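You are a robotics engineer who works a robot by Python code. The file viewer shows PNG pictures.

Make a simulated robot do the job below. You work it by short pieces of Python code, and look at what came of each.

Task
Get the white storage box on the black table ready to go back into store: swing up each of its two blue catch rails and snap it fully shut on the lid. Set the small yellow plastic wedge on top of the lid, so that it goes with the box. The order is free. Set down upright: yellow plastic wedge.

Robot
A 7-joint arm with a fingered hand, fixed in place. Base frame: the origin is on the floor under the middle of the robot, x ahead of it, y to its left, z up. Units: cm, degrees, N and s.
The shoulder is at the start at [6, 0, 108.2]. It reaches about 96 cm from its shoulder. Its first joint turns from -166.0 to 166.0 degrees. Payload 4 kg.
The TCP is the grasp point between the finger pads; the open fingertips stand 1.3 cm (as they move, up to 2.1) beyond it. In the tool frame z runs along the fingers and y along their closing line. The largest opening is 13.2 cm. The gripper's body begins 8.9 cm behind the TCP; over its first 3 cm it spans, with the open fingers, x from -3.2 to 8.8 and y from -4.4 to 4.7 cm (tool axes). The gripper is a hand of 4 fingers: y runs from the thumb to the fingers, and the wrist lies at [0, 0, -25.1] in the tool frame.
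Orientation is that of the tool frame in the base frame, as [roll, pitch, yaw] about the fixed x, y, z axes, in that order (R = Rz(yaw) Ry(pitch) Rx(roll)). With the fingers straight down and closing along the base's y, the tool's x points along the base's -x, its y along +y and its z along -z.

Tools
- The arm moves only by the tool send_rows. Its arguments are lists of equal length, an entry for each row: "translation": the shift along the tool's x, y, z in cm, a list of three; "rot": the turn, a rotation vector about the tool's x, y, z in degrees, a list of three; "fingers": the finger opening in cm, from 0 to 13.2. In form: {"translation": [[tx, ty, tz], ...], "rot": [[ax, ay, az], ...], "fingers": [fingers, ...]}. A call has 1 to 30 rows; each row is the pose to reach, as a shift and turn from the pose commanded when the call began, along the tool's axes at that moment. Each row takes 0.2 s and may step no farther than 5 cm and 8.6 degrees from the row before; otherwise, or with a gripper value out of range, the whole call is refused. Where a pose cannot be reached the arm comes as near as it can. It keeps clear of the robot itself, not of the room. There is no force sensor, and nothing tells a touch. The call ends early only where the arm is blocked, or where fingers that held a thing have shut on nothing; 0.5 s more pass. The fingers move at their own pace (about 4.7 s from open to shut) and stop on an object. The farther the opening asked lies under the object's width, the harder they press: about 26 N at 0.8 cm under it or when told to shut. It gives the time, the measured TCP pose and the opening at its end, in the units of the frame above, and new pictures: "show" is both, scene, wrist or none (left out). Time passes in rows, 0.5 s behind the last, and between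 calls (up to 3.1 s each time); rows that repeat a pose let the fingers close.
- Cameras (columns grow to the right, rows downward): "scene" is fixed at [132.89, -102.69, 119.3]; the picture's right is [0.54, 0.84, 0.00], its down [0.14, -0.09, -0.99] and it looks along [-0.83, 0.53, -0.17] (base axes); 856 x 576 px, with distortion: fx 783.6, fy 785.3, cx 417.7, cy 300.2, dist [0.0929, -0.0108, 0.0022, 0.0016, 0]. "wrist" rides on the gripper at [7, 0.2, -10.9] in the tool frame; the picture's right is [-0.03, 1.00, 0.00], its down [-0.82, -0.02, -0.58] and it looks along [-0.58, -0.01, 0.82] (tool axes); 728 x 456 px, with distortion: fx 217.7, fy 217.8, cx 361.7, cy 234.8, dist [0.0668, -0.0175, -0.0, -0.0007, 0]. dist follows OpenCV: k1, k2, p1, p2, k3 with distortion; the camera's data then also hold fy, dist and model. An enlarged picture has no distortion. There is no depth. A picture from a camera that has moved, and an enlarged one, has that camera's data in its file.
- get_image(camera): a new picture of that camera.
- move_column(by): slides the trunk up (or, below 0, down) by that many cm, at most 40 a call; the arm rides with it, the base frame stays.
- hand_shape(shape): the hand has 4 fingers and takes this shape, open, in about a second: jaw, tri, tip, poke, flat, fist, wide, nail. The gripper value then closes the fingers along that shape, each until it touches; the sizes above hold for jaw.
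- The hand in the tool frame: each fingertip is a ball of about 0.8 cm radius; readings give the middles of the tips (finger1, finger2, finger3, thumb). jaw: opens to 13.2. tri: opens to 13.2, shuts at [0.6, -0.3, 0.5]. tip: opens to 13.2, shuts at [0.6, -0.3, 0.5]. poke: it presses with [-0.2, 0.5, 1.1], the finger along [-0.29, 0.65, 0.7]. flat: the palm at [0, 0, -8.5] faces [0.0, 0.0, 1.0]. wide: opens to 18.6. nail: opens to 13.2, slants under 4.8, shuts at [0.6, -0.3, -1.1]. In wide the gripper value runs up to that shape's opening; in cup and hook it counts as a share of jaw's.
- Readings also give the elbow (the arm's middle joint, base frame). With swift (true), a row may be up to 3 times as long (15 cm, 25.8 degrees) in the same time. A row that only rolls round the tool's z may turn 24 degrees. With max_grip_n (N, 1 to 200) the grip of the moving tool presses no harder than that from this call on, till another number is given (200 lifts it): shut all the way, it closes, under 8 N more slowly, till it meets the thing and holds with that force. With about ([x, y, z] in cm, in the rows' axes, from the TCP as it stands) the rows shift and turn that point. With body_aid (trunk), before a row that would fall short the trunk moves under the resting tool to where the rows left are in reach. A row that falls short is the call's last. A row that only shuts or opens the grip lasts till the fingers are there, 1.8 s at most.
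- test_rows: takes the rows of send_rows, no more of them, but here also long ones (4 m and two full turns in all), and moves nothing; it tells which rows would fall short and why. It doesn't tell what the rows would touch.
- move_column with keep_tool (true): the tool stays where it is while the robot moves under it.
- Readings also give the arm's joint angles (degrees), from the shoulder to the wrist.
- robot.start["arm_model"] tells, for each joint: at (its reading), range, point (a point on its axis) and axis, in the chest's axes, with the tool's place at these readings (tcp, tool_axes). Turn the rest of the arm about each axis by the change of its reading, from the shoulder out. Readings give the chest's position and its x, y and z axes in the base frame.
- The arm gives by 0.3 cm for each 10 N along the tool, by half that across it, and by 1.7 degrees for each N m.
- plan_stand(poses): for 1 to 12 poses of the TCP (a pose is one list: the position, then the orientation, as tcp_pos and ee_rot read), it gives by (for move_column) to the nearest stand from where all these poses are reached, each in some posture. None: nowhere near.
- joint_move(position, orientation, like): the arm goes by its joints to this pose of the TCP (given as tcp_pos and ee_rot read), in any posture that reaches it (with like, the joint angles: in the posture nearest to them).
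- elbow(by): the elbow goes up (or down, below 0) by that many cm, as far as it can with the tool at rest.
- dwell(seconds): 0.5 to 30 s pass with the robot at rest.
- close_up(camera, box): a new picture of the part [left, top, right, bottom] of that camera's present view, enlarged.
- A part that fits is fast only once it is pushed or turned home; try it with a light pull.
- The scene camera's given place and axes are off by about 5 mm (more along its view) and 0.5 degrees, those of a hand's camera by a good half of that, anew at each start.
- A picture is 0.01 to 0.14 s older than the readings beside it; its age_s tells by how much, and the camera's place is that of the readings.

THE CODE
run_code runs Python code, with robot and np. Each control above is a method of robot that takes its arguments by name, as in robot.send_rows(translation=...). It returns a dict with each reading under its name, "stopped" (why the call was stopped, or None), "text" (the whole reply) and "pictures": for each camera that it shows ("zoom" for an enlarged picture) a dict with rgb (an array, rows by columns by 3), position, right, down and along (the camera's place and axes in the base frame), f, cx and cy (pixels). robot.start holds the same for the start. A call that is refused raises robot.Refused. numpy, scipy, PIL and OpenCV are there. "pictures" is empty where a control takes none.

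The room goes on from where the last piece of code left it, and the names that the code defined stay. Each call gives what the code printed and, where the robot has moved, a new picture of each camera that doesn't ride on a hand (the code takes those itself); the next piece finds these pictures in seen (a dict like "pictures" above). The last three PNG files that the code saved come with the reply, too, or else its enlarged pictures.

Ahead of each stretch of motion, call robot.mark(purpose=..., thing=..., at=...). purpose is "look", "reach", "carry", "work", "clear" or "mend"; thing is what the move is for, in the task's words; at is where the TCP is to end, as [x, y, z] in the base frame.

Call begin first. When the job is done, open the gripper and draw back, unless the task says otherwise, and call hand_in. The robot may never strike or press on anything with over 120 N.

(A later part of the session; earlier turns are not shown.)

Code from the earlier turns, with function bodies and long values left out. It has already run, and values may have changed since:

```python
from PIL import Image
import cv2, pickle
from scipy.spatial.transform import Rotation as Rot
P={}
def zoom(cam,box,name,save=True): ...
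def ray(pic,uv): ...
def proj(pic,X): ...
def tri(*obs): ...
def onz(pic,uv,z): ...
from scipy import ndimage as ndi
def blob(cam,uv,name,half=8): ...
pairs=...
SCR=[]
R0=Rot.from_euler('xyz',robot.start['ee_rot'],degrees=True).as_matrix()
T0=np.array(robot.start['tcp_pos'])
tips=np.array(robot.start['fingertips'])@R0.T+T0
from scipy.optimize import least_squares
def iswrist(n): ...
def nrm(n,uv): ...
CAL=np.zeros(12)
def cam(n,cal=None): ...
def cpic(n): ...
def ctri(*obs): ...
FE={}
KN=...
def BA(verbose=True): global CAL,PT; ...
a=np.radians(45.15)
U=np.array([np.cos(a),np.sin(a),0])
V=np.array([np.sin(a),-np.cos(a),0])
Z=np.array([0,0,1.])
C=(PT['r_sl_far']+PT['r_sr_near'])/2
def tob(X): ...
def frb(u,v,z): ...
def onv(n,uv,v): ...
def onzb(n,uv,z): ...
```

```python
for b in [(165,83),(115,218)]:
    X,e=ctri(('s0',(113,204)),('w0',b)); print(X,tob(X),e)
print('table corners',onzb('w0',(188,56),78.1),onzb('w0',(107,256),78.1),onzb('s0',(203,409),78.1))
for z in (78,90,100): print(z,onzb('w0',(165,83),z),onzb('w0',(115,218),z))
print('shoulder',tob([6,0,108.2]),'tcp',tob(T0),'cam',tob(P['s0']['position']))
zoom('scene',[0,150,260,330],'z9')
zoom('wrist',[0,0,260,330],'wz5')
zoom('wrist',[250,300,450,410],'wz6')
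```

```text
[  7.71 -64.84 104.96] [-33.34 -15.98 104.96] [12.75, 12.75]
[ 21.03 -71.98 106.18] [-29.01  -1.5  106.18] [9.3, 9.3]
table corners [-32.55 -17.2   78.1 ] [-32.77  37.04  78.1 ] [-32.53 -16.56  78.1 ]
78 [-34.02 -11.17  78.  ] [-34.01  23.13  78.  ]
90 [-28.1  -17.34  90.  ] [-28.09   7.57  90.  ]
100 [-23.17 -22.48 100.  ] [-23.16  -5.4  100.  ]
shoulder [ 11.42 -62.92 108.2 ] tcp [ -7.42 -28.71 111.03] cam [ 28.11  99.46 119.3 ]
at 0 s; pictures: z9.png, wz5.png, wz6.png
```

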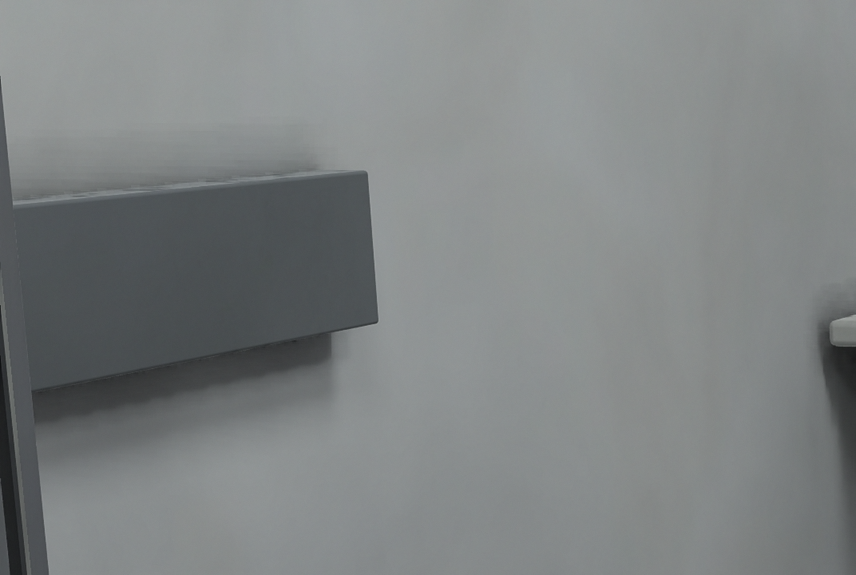

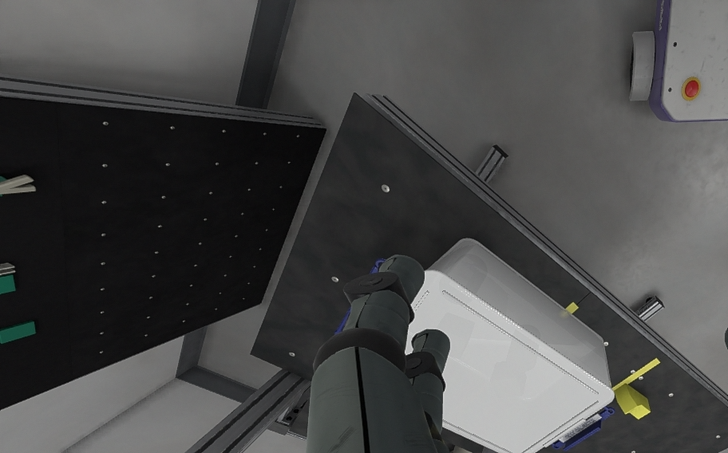

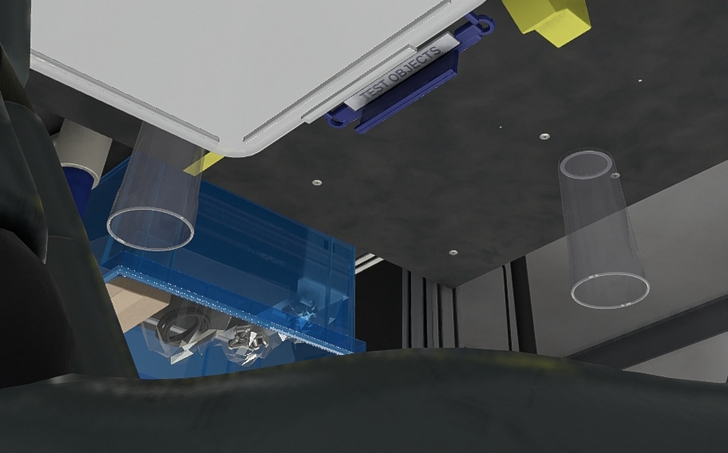

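```python
from scipy.spatial.transform import Slerp
from scipy.interpolate import CubicSpline
CMD=[T0.copy(),R0.copy()]; GAP=[13.2]
def rows_of(poses,gaps=None):
    T,R=CMD
    tr=[(R.T@(p-T)).round(3).tolist() for p,_ in poses]
    ro=[Rot.from_matrix(R.T@r).as_rotvec(degrees=True).round(3).tolist() for _,r in poses]
    g=[GAP[0]]*len(poses) if gaps is None else [float(round(x,2)) for x in gaps]
    return dict(translation=tr,rot=ro,fingers=g)
def steps(poses):
    q=[tuple(CMD)]+list(poses)
    return max(np.linalg.norm(b[0]-a[0]) for a,b in zip(q,q[1:])).round(2), max(np.degrees(Rot.from_matrix(a[1].T@b[1]).magnitude()) for a,b in zip(q,q[1:])).round(2)
LAST=[robot.start]
def meas(r=None):
    r=r or LAST[0]
    R=Rot.from_euler('xyz',r['ee_rot'],degrees=True).as_matrix(); T=np.array(r['tcp_pos'])
    return T,R,np.array(r['fingertips'])@R.T+T
def go(poses,gaps=None,**kw):
    r=robot.send_rows(**rows_of(poses,gaps),**kw); LAST[0]=r
    CMD[0],CMD[1]=poses[-1][0].copy(),poses[-1][1].copy()
    if gaps is not None: GAP[0]=float(gaps[-1])
    T,R,tp=meas(r)
    print('stopped',r['stopped'],'t',r['time_s'],'tcp',tob(T),'err',(tob(T)-tob(CMD[0])).round(2),'roterr',Rot.from_matrix(CMD[1].T@R).as_rotvec(degrees=True).round(2),'gap',r['finger_gap'])
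    print('joints',r['joint angles'],'elbow',tob(r['elbow']),'chest',r['chest position']); print('tips',tob(tp).tolist(),r['fingertips'])
    return r
def ease(n): 
    t=np.arange(1,n+1)/n; return 0.5-0.5*np.cos(np.pi*t)
def path(ctrl,R1,n,rend=1.0,rstart=0.0):
    # bezier from the commanded pose over control points, eased
    pts=np.array([CMD[0]]+list(ctrl)); 
    def bz(t):
        q=pts.copy()
        while len(q)>1: q=q[:-1]*(1-t)+q[1:]*t
        return q[0]
    ts=np.linspace(0,1,200); B=np.array([bz(t) for t in ts]); L=np.r_[0,np.cumsum(np.linalg.norm(np.diff(B,axis=0),axis=1))]
    sl=Slerp([0,1],Rot.from_matrix([CMD[1],R1])); out=[]
    for i,s in enumerate(ease(n)):
        f=np.clip(((i+1)/n-rstart)/(rend-rstart),0,1); f=0.5-0.5*np.cos(np.pi*f)
        out.append((bz(np.interp(s*L[-1],L,ts)),sl(f).as_matrix()))
    return out
PIV={-1:np.array([16.15,88.33]),1:np.array([16.15,88.35])}
def railR(s,al,be):
    al,be=np.radians([al,be])
    z0=-s*np.sin(al)*U-np.cos(al)*Z
    y=np.cos(al)*U-s*np.sin(al)*Z
    z=np.cos(be)*z0+np.sin(be)*V
    return np.c_[np.cross(y,z),y,z]
def tippose(s,w,h,al,be,v=-1.7,gap=13.2):
    R=railR(s,al,be); B=frb(s*(PIV[s][0]+w),v,PIV[s][1]+h)
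    return B-R@np.array([1.8,s*(gap/2+0.8),0.5]),R
def ballwh(th,al,l,off=0):
    th,al=np.radians([th,al])
    K=np.array([4*np.cos(th)+.3*np.sin(th),4*np.sin(th)-.3*np.cos(th)])
    return K-(0.8+off)*np.array([-np.cos(al),np.sin(al)])-l*np.array([np.sin(al),np.cos(al)])
def swing(s,th,be):
    f=np.clip((th-8)/82,0,1); al=42-34*f; l=1.5-0.3*f
    return tippose(s,*ballwh(th,al,l),al,be)
for be in (18,22,26):
    pre=tippose(-1,*ballwh(8,42,-2.0,1.2),42,be); und=tippose(-1,*ballwh(8,42,1.9,0.7),42,be)
    print(be,tob(pre[0]),robot.test_rows(**rows_of([pre,und]+[swing(-1,t,be) for t in (8,30,50,70,90)]))['text'])
pre=tippose(1,*ballwh(8,42,-2.0,1.2),42,0)
for be in (0,10):
    print(be,robot.test_rows(**rows_of([tippose(1,*ballwh(8,42,-2.0,1.2),42,be)]+[swing(1,t,be) for t in (8,30,50,70,90)]))['text'])
for s,be in ((-1,18),(-1,22),(-1,26),(1,0)):
    T,R=tippose(s,*ballwh(8,42,-2.0,1.2),42,be); print(np.linalg.norm(T-25.1*R[:,2]-[6,0,108.2]))
am=robot.start['arm_model']; pp=np.array(am['point']); print(np.linalg.norm(pp[3]-pp[1]),np.linalg.norm(pp[5]-pp[3]))
```

```text
18 [-18.17  -0.14  94.46] would fall short: row 1 (row 1: joint 2 at its end (1 is at the shoulder); short by 1.7 cm and 3.0 degrees; another posture of the arm reaches the last pose; with body_aid the robot looks for a place from which the rows are in reach)
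fingertips at the last pose, as now bent (base frame): [[39.6, -53.0, 93.2], [41.9, -55.5, 94.3], [31.6, -65.9, 92.2], [29.3, -63.4, 91.1]]
22 [-18.24  -0.22  94.53] every row is in reach
fingertips at the last pose, as now bent (base frame): [[39.6, -53.0, 93.2], [41.8, -55.5, 94.6], [31.5, -65.9, 92.5], [29.3, -63.4, 91.1]]
26 [-18.31  -0.3   94.61] every row is in reach
fingertips at the last pose, as now bent (base frame): [[39.6, -53.0, 93.2], [41.7, -55.4, 94.8], [31.4, -65.8, 92.7], [29.3, -63.4, 91.1]]
0 every row is in reach
fingertips at the last pose, as now bent (base frame): [[53.4, -39.2, 91.2], [55.9, -41.7, 91.2], [45.6, -52.1, 93.2], [43.0, -49.6, 93.2]]
10 every row is in reach
fingertips at the last pose, as now bent (base frame): [[53.4, -39.2, 91.2], [56.0, -41.6, 91.8], [45.6, -52.0, 93.9], [43.0, -49.6, 93.2]]
71.55252412870506
70.00335077794885
68.43876643483225
67.30415149525686
37.1477495953658 33.247407417722066
at 0 s; pictures: scene
```

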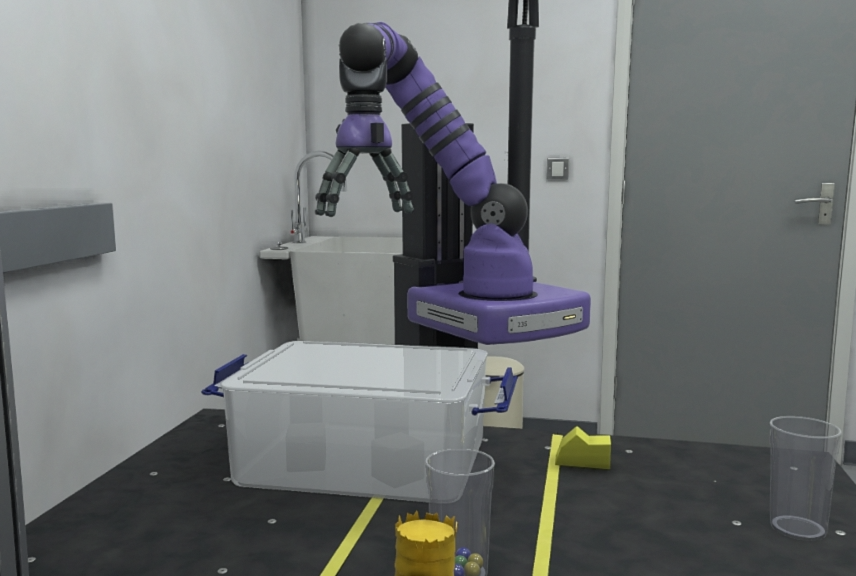

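```python
pre=tippose(-1,*ballwh(8,42,-1.0,1.3),42,28)
ps=path([pre[0]+frb(0,-6,9)-C,pre[0]],pre[1],15,rend=0.95)
print(steps(ps))
FT=np.array(robot.start['fingertips'])
for T,R in ps[6:]: print(tob(FT@R.T+T)[[0,3]].tolist())
t=robot.test_rows(**rows_of(ps))['text']; print(t)
if t.startswith('every'):
    robot.mark(purpose='reach',thing='blue catch rail (left end)',at=pre[0].round(1).tolist())
    r=go(ps,show='wrist'); P['w1']=r['pictures']['wrist']
    Image.fromarray(P['w1']['rgb']).resize((1456,912),Image.LANCZOS).save('w1.png')
    zoom('scene',[150,330,280,420],'a1'); tips1=meas()[2]
    print(proj(cpic('a1'),tips1))
```

```text
(np.float64(3.7), np.float64(8.01))
[[-7.14, -19.37, 106.57], [-20.24, -14.17, 102.05]]
[[-8.11, -15.68, 105.46], [-21.18, -11.7, 99.76]]
[[-9.07, -12.14, 104.22], [-21.89, -9.3, 97.39]]
[[-9.94, -8.93, 102.87], [-22.35, -7.07, 95.03]]
[[-10.63, -6.22, 101.47], [-22.57, -5.15, 92.78]]
[[-11.1, -4.12, 100.11], [-22.59, -3.64, 90.79]]
[[-11.35, -2.7, 98.94], [-22.51, -2.58, 89.21]]
[[-11.44, -1.92, 98.12], [-22.44, -1.96, 88.22]]
[[-11.44, -1.7, 97.81], [-22.44, -1.74, 87.9]]
every row is in reach
fingertips at the last pose, as now bent (base frame): [[33.3, -59.3, 98.0], [34.7, -62.4, 99.2], [27.0, -70.2, 89.3], [25.5, -67.1, 88.0]]
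stopped None t 3.4 tcp [-17.81  -0.38  93.84] err [-0.07 -0.03  0.  ] roterr [-0.18 -0.17  0.05] gap 13.19
joints [-73.5, -79.7, -110.8, 47.0, -18.9, 69.6, -109.8] elbow [-18.91 -42.57 113.37] chest [0.04, -0.02, 108.09]
tips [[-11.52, -1.74, 97.83], [-12.57, 1.56, 99.09], [-23.57, 1.46, 89.16], [-22.48, -1.77, 87.88]] [[1.79, 7.34, 0.48], [-1.89, 7.41, 0.59], [-1.81, -7.41, 0.51], [1.83, -7.46, 0.47]]
[[ 880.38041581  -99.27216477]
 [ 774.78806505 -129.67839477]
 [ 321.26052583  296.03772519]
 [ 436.28282068  315.10062664]]
at 3 s; pictures: scene, w1.png, a1.png
```

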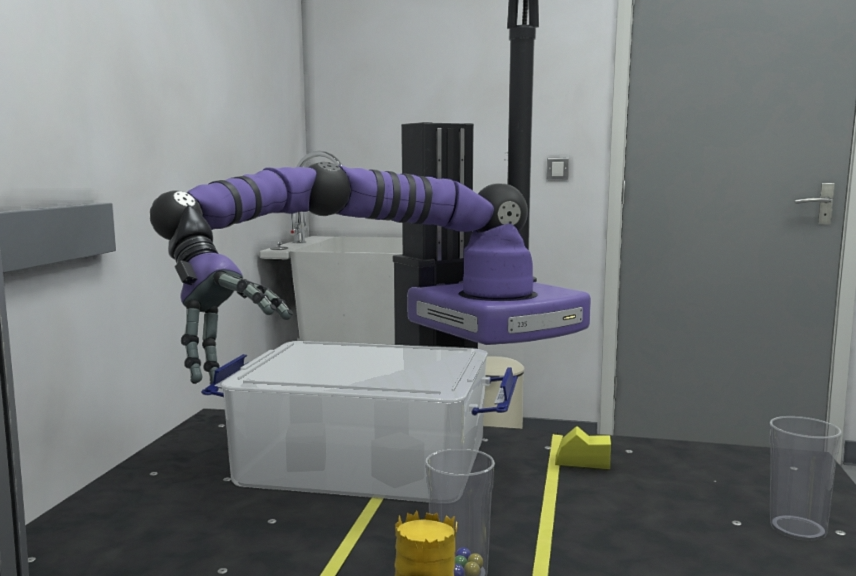

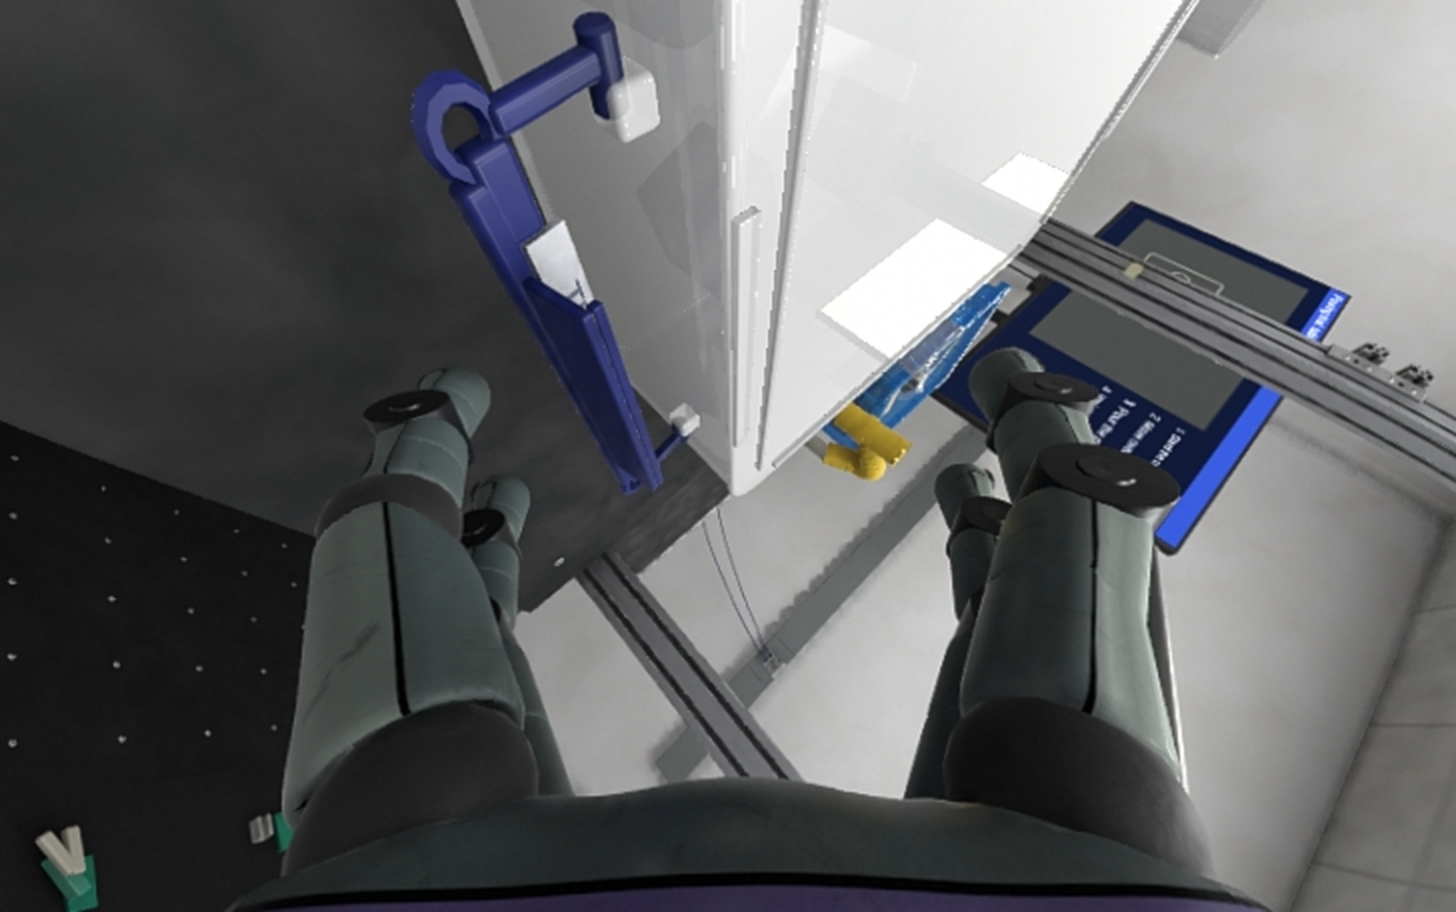

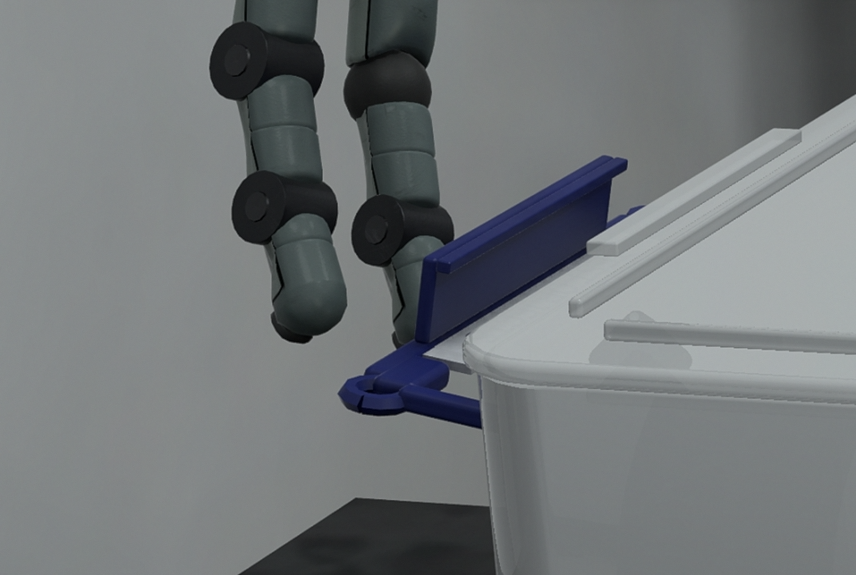

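```python
def railpts(s,th,du=0):
    th=np.radians(th); out=[]
    def f(r,t,v): return frb(du+s*(PIV[s][0]+r*np.cos(th)-t*np.sin(th)),v,PIV[s][1]+r*np.sin(th)+t*np.cos(th))
    prof=[(3.8,.3),(3.8,2.25),(3.15,2.22),(3.15,1.97),(3.5,1.97),(3.5,.3)]
    for v in (-4.5,4.5): out.append([f(r,t,v) for r,t in prof])
    out.append([f(3.8,2.25,-4.5),f(3.8,2.25,4.5)])
    out.append([f(4,-.3,-6),f(4,-.3,6)])
    for v in (-7,7): out.append([f(0,0,v*7.5/7),f(0,0,v),f(2.7,0,v)])
    out.append([frb(du+s*a,b,91.75) for a,b in [(14.92,-5.1),(15.62,-5.1),(15.62,5.1),(14.92,5.1),(14.92,-5.1)]])
    return out
def overlay(n,lines,balls=(),fn=None,k=1):
    im=cv2.resize(np.ascontiguousarray(P[n]['rgb']),None,fx=k,fy=k,interpolation=cv2.INTER_CUBIC); q=cpic(n)
    for L in lines:
        L=np.array(L); D=np.concatenate([np.linspace(a,b,8) for a,b in zip(L,L[1:])])
        cv2.polylines(im,[(((proj(q,D)+.5)*k-.5)*16).astype(np.int32)],False,(255,60,60),1,cv2.LINE_AA,4)
    for b in balls:
        c=(proj(q,b)[0]+.5)*k-.5; cv2.circle(im,(int(c[0]),int(c[1])),int(k*q['f']*0.8/((b-q['position'])@q['along'])),(0,255,0),1,cv2.LINE_AA)
    Image.fromarray(im).save(fn or n+'_o.png')
zoom('wrist',[180,0,420,260],'wa1',save=False)
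overlay('wa1',railpts(-1,8),tips1,k=2)
overlay('a1',railpts(-1,8),tips1)
```

```text
at 3 s; pictures: wa1_o.png, a1_o.png
```

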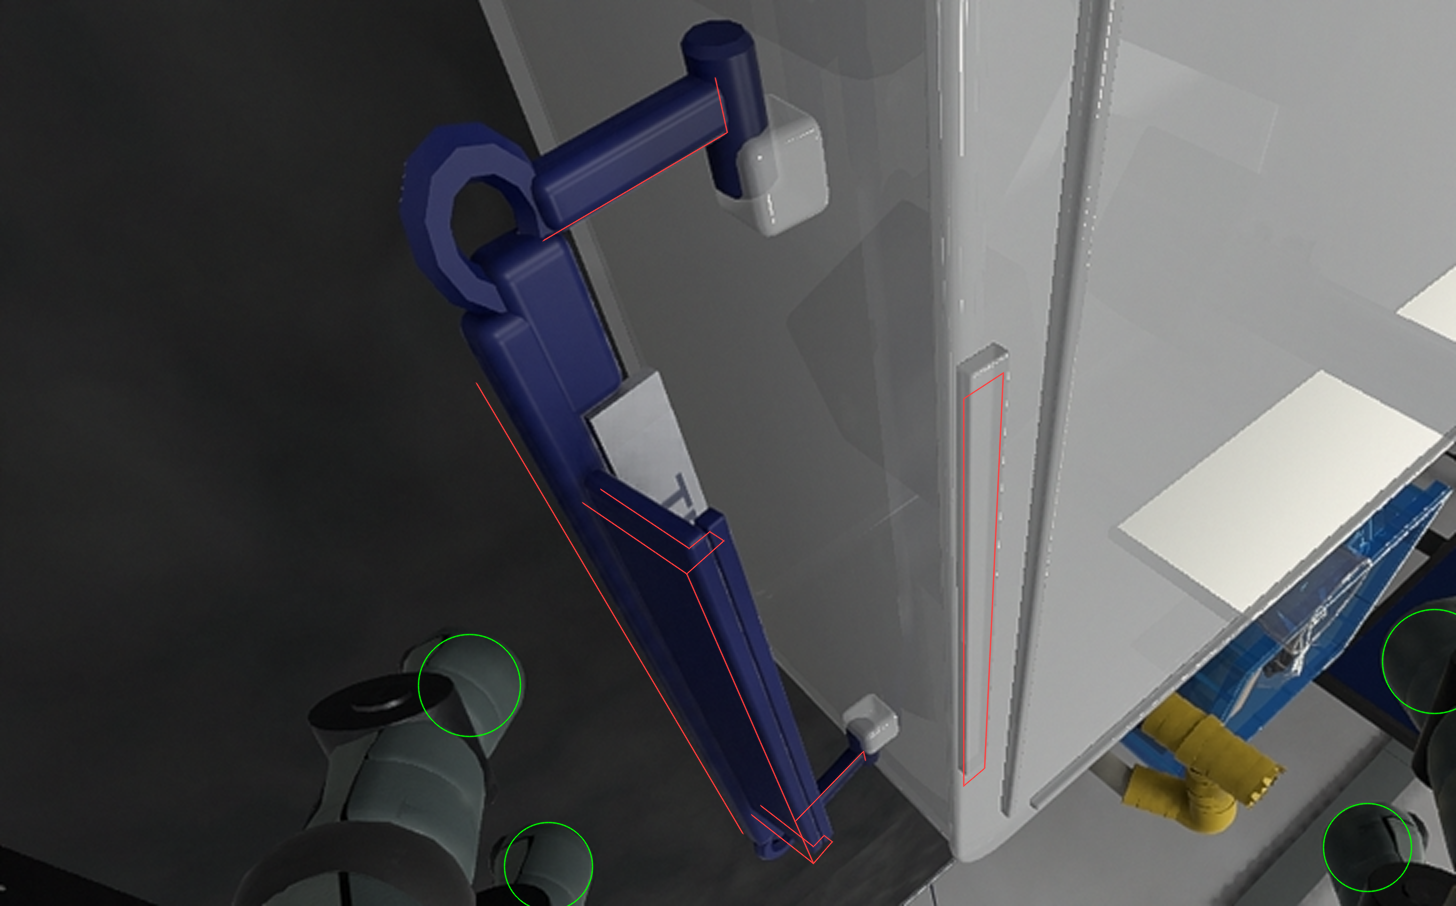

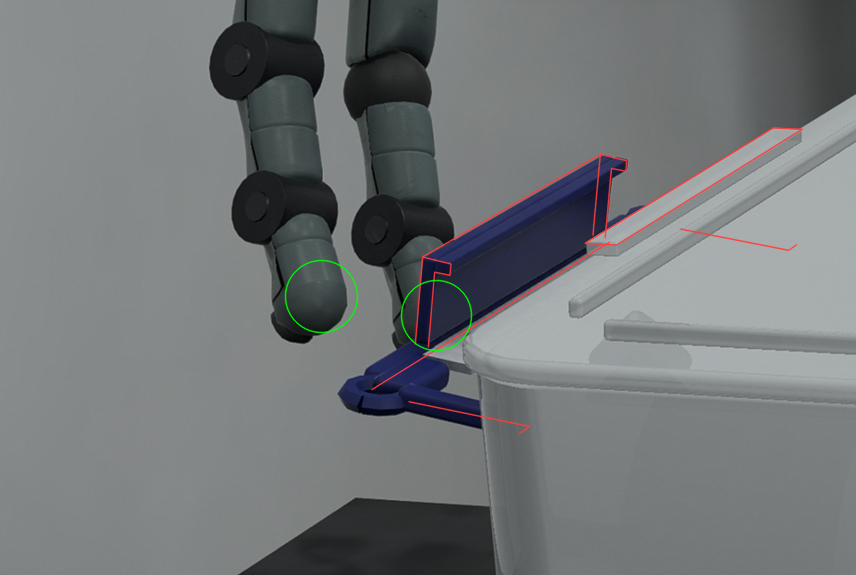

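```python
h=lambda x,y:((x+.5)/2-.5,(y+.5)/2-.5)
FE['cl_far_in']=[('wa1',h(1008,354)),('z7',(848,50))]
FE['cl_far_out']=[('wa1',h(963,379)),('z7',(807,48))]
FE['cl_near_out']=[('wa1',h(963,773)),('z7',(526,220))]
FE['hl_far']=[('wa1',h(725,518)),('z7',(587,94))]
FE['hl_near']=[('wa1',h(832,836)),('z7',(322,250))]
FE['r_sl_near']=[('wa1',h(1014,812)),('z7',(510,305))]
FE['r_ll_near']=[('wa1',h(1038,806)),('z7',(555,338))]
KN.append((tips1[2],'a1',(314,301),3))
BA(False)
for k in PT: print(k,tob(PT[k]),ctri(*FE[k])[1])
print('pivot',onv('wa1',h(717,37),-8.0),onv('wa1',h(717,37),-7.8),onv('wa1',h(866,757),7.3), onv('z6',(215,472),7.5))
```

```text
cal [ 0.33  0.04  0.2  -0.43  0.27  0.26 -0.29 -0.28  0.03 -0.29  0.2   0.25] zt,zr [78.22 91.84] [0.07 0.05] cost 11.644008907598415 167
scr0 [-25.77  -9.49  78.22] [0.02, 0.02]
scr1 [-26.15   9.45  78.22] [0.0, 0.0]
scr2 [-26.72  31.8   78.23] [0.02, 0.02]
scr3 [ 35.65 -10.88  78.22] [0.02, 0.02]
scr4 [46.16  8.93 78.22] [0.01, 0.01]
scr5 [56.38 -9.56 78.22] [0.03, 0.03]
tape1 [ 24.97 -15.36  78.22] [0.03, 0.03]
tape2 [ 26.42 -15.18  78.22] [0.01, 0.01]
scrL [24.44 -9.8  78.22] [0.02, 0.02]
w_tr_near [32.82 -3.41 81.71] [0.04, 0.04]
w_tr_far [32.81 -6.69 81.75] [0.01, 0.01]
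w_pk_near [28.45 -3.44 82.73] [0.01, 0.01]
w_pk_far [28.43 -6.72 82.71] [0.0, 0.0]
r_sr_near [13.77  9.36 91.82] [0.02, 0.02]
r_sr_far [13.81 -9.6  91.85] [0.01, 0.01]
cr_near [15.3   4.99 91.79] [0.03, 0.03]
cr_far [15.27 -5.14 91.78] [0.01, 0.01]
hk_near [19.26  4.44 91.13] [0.04, 0.04]
hk_far [19.34 -4.51 91.14] [0.06, 0.06]
r_lr_far [ 12.58 -10.93  91.84] [0.03, 0.03]
r_lr_near [12.54 10.5  91.83] [0.03, 0.03]
r_sl_far [-13.67  -9.55  91.83] [0.03, 0.03]
r_ll_far [-12.38 -10.82  91.85] [0.02, 0.02]
cl_far_in [-14.88  -5.29  91.77] [0.0, 0.0]
cl_far_out [-15.58  -5.31  91.75] [0.04, 0.04]
cl_near_out [-15.62   4.65  91.72] [0.02, 0.02]
hl_far [-18.9   -4.77  91.02] [0.02, 0.02]
hl_near [-18.91   4.25  91.01] [0.01, 0.01]
r_sl_near [-13.8    9.15  91.85] [0.07, 0.07]
r_ll_near [-12.57  10.47  91.84] [0.06, 0.06]
pivot [-16.4   -8.    88.94] [-16.1   -7.8   88.44] [-16.14   7.3   88.42] [16.15  7.5  88.5 ]
at 3 s; pictures: none, as the robot has not moved
```

```python
PIV={-1:np.array([16.12,88.4]),1:np.array([16.15,88.45])}
BE={-1:(28,5),1:(6,0)}
def swing(s,th,off=0):
    f=np.clip((th-8)/82,0,1); al=42-34*f; l=1.5-0.5*f; be=BE[s][0]+(BE[s][1]-BE[s][0])*f
    return tippose(s,*ballwh(th,al,l,off),al,be,v=-1.95)
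und=[tippose(-1,*ballwh(8,42,l,o),42,28,v=v) for l,o,v in [(-0.5,1.25,-1.75),(0.5,1.1,-1.85),(1.4,0.9,-1.92),(1.8,0.45,-1.95)]]
ps=und+[swing(-1,t) for t in (8,14,21,28,35,42,49,55,60,63,65)]
print(steps(ps)); t=robot.test_rows(**rows_of(ps))['text']; print(t)
zoom('scene',[200,430,330,520],'bl0',save=False)
if t.startswith('every'):
    robot.mark(purpose='work',thing='blue catch rail (left end)',at=ps[-1][0].round(1).tolist())
    r=go(ps)
    zoom('scene',[180,325,300,415],'a2',save=False); zoom('wrist',[130,0,390,280],'wa2',save=False); tp=meas()[2]
    overlay('wa2',railpts(-1,65),tp,k=2); overlay('a2',railpts(-1,65),tp)
```

```text
(np.float64(1.02), np.float64(3.5))
every row is in reach
fingertips at the last pose, as now bent (base frame): [[38.0, -54.2, 95.3], [40.3, -56.9, 96.1], [30.4, -66.8, 91.4], [28.1, -64.2, 90.7]]
stopped None t 6.6 tcp [-11.82  -0.32  93.64] err [-0.09 -0.03 -0.06] roterr [-0.03 -0.04  0.1 ] gap 13.2
joints [-85.9, -66.2, -125.4, 54.2, -28.7, 69.6, -100.5] elbow [-12.78 -37.9  121.02] chest [0.04, -0.02, 108.14]
tips [[-4.59, -1.96, 95.16], [-4.73, 1.66, 95.81], [-18.82, 1.55, 91.18], [-18.63, -2.02, 90.49]] [[1.79, 7.34, 0.48], [-1.89, 7.41, 0.59], [-1.81, -7.41, 0.51], [1.83, -7.46, 0.47]]
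at 7 s; pictures: scene, wa2_o.png, a2_o.png
```

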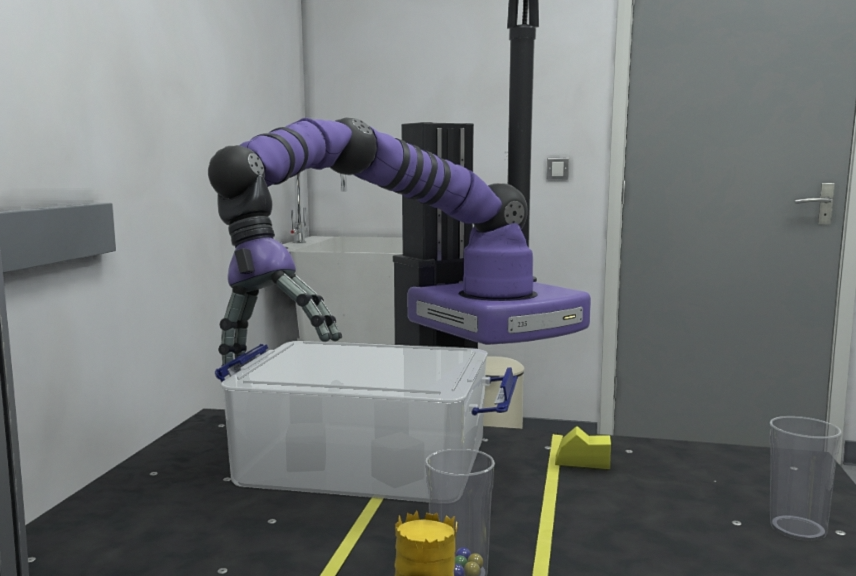

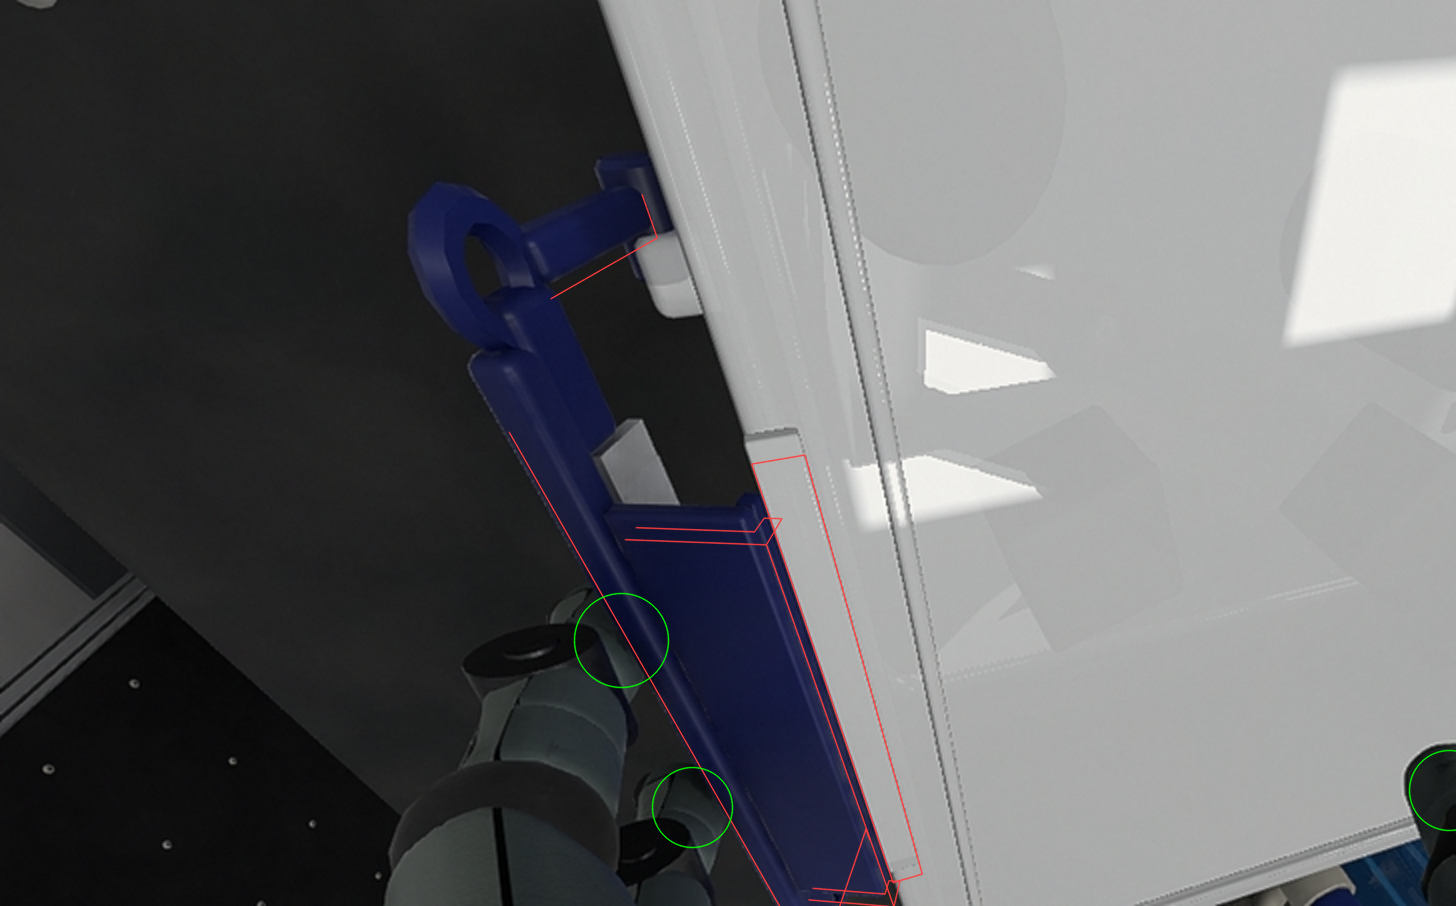

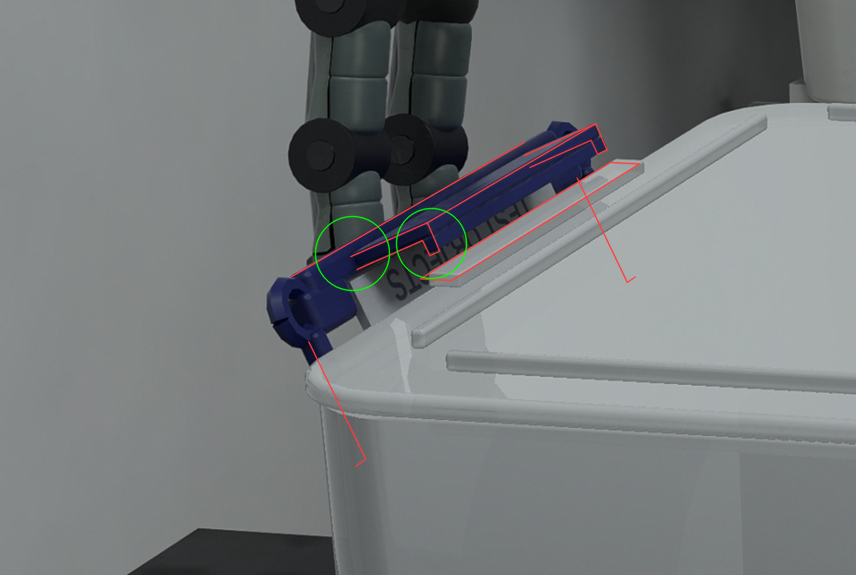

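```python
def boxshift():
    z=zoom('scene',[465,355,535,425],'tmp',save=False)
    g0=cv2.cvtColor(P['z6']['rgb'],cv2.COLOR_RGB2GRAY)[250:420,10:165]; g1=cv2.cvtColor(z['rgb'],cv2.COLOR_RGB2GRAY)
    g1=cv2.copyMakeBorder(g1,0,0,60,0,cv2.BORDER_REPLICATE)
    m=cv2.matchTemplate(g1,g0,cv2.TM_CCOEFF_NORMED); _,mx,_,loc=cv2.minMaxLoc(m)
    print('box shift px',loc[0]-70,loc[1]-250,'(68 px/cm) score',round(mx,2))
boxshift()
ps=[swing(-1,t) for t in (68,72,76,80,84)]
robot.mark(purpose='work',thing='blue catch rail (left end)',at=ps[-1][0].round(1).tolist())
r=go(ps); boxshift()
zoom('scene',[180,325,300,415],'a3',save=False); zoom('wrist',[130,0,390,280],'wa3',save=False); tp=meas()[2]
overlay('wa3',railpts(-1,84),tp,k=2); overlay('a3',railpts(-1,84),tp,k=2)
```

```text
box shift px 0 0 (68 px/cm) score 1.0
stopped None t 8.2 tcp [-10.27  -0.19  93.37] err [0.02 0.03 0.15] roterr [0.1  0.11 0.35] gap 13.2
joints [-91.7, -65.1, -127.9, 53.0, -35.6, 73.2, -95.4] elbow [-10.3  -35.85 121.78] chest [0.14, -0.03, 108.14]
tips [[-2.92, -1.87, 94.03], [-2.93, 1.8, 94.35], [-17.52, 1.62, 91.73], [-17.47, -2.01, 91.36]] [[1.79, 7.34, 0.48], [-1.89, 7.41, 0.59], [-1.81, -7.41, 0.51], [1.83, -7.46, 0.47]]
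box shift px 0 0 (68 px/cm) score 1.0
at 8 s; pictures: scene, wa3_o.png, a3_o.png
```

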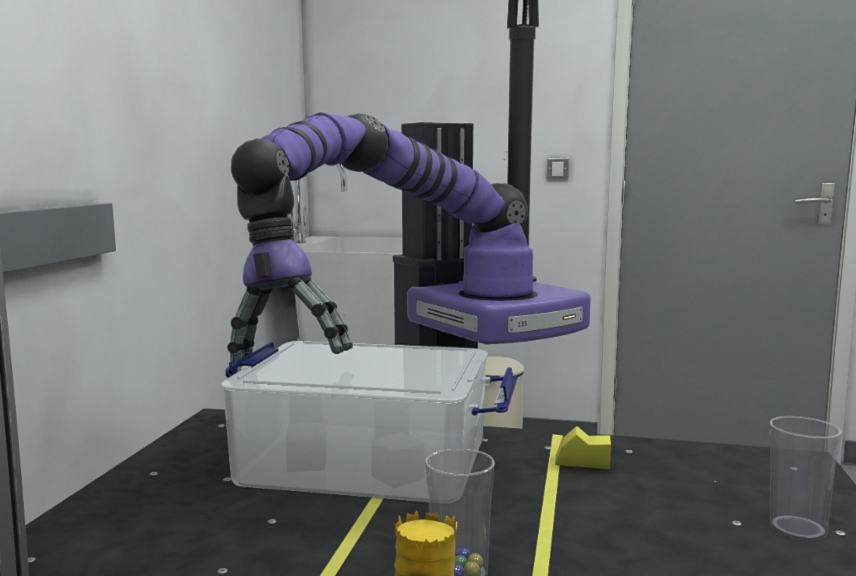

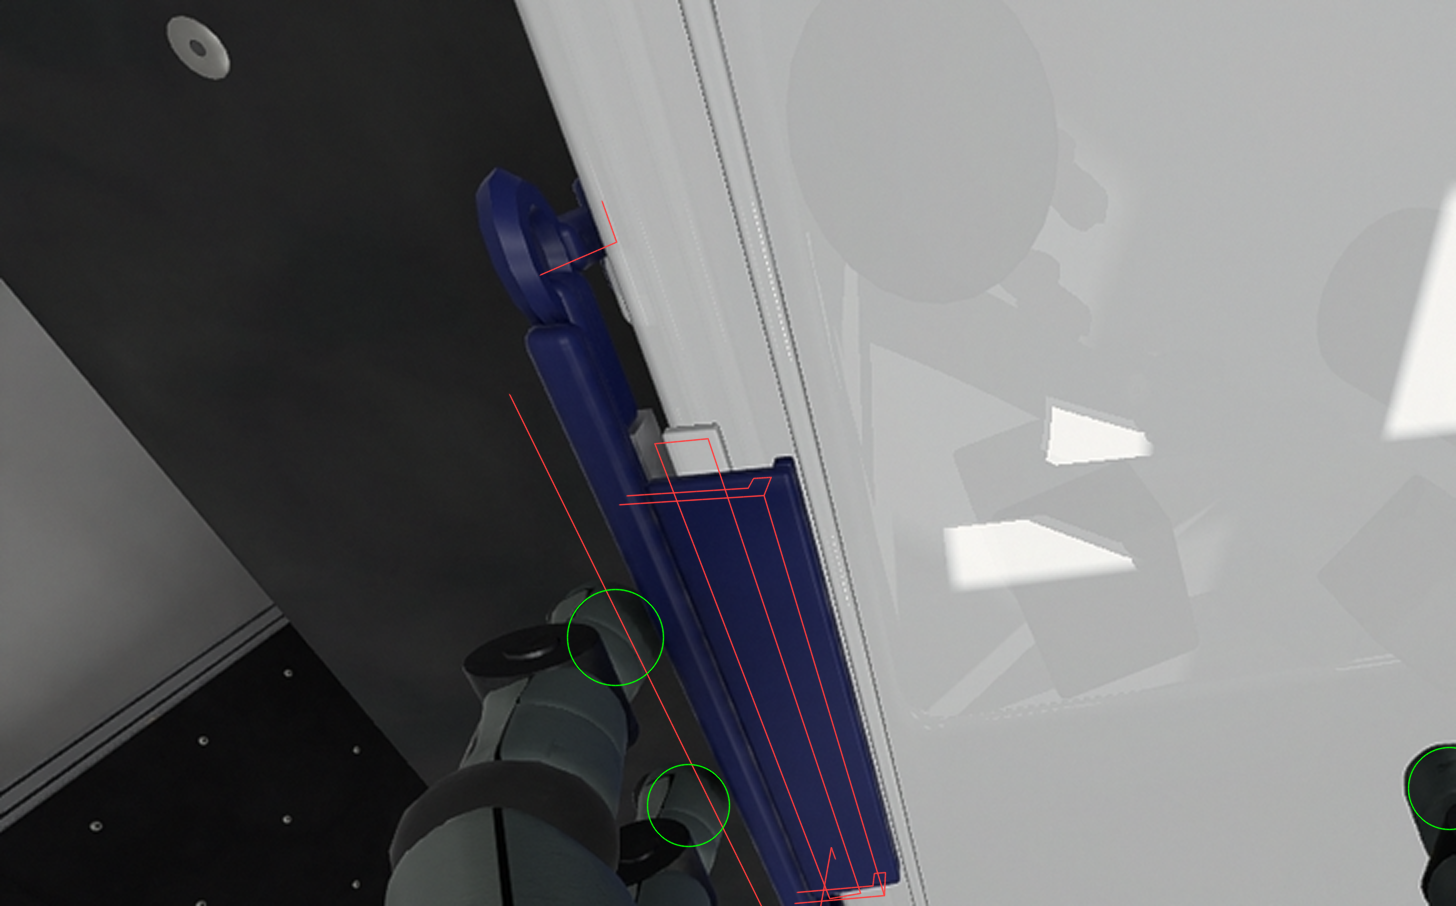

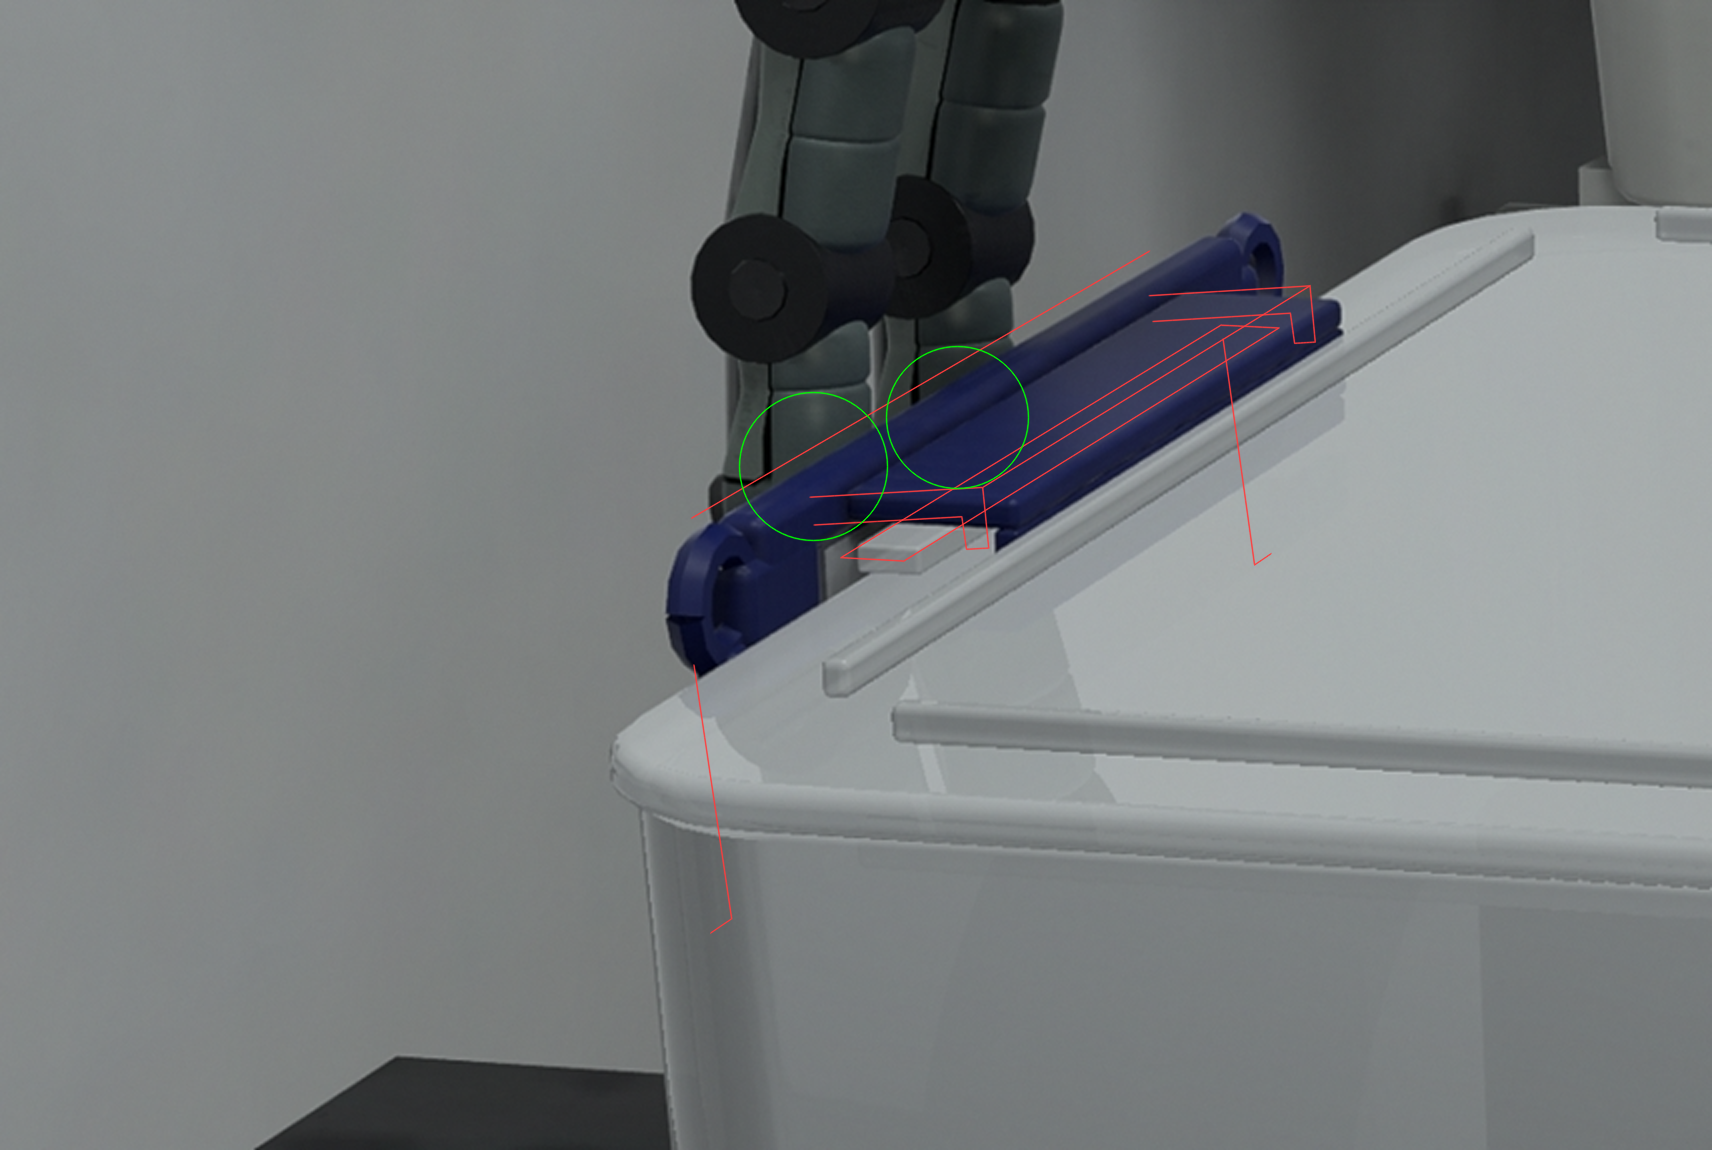

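```python
z=zoom('scene',[215,355,260,385],'a4',save=False); print(z['f'])
Image.fromarray(z['rgb']).resize((1712,1150),Image.LANCZOS).save('a4.png')
z=zoom('wrist',[190,90,290,170],'wa4',save=False)
Image.fromarray(z['rgb']).resize((1456,906),Image.LANCZOS).save('wa4.png')
Image.fromarray(P['a3']['rgb']).resize((1712,1150),Image.LANCZOS).crop((600,150,1456,725)).resize((1712,1150),Image.LANCZOS).save('a3c.png')
```

```text
12150.7
at 8 s; pictures: a4.png, wa4.png, a3c.png
```

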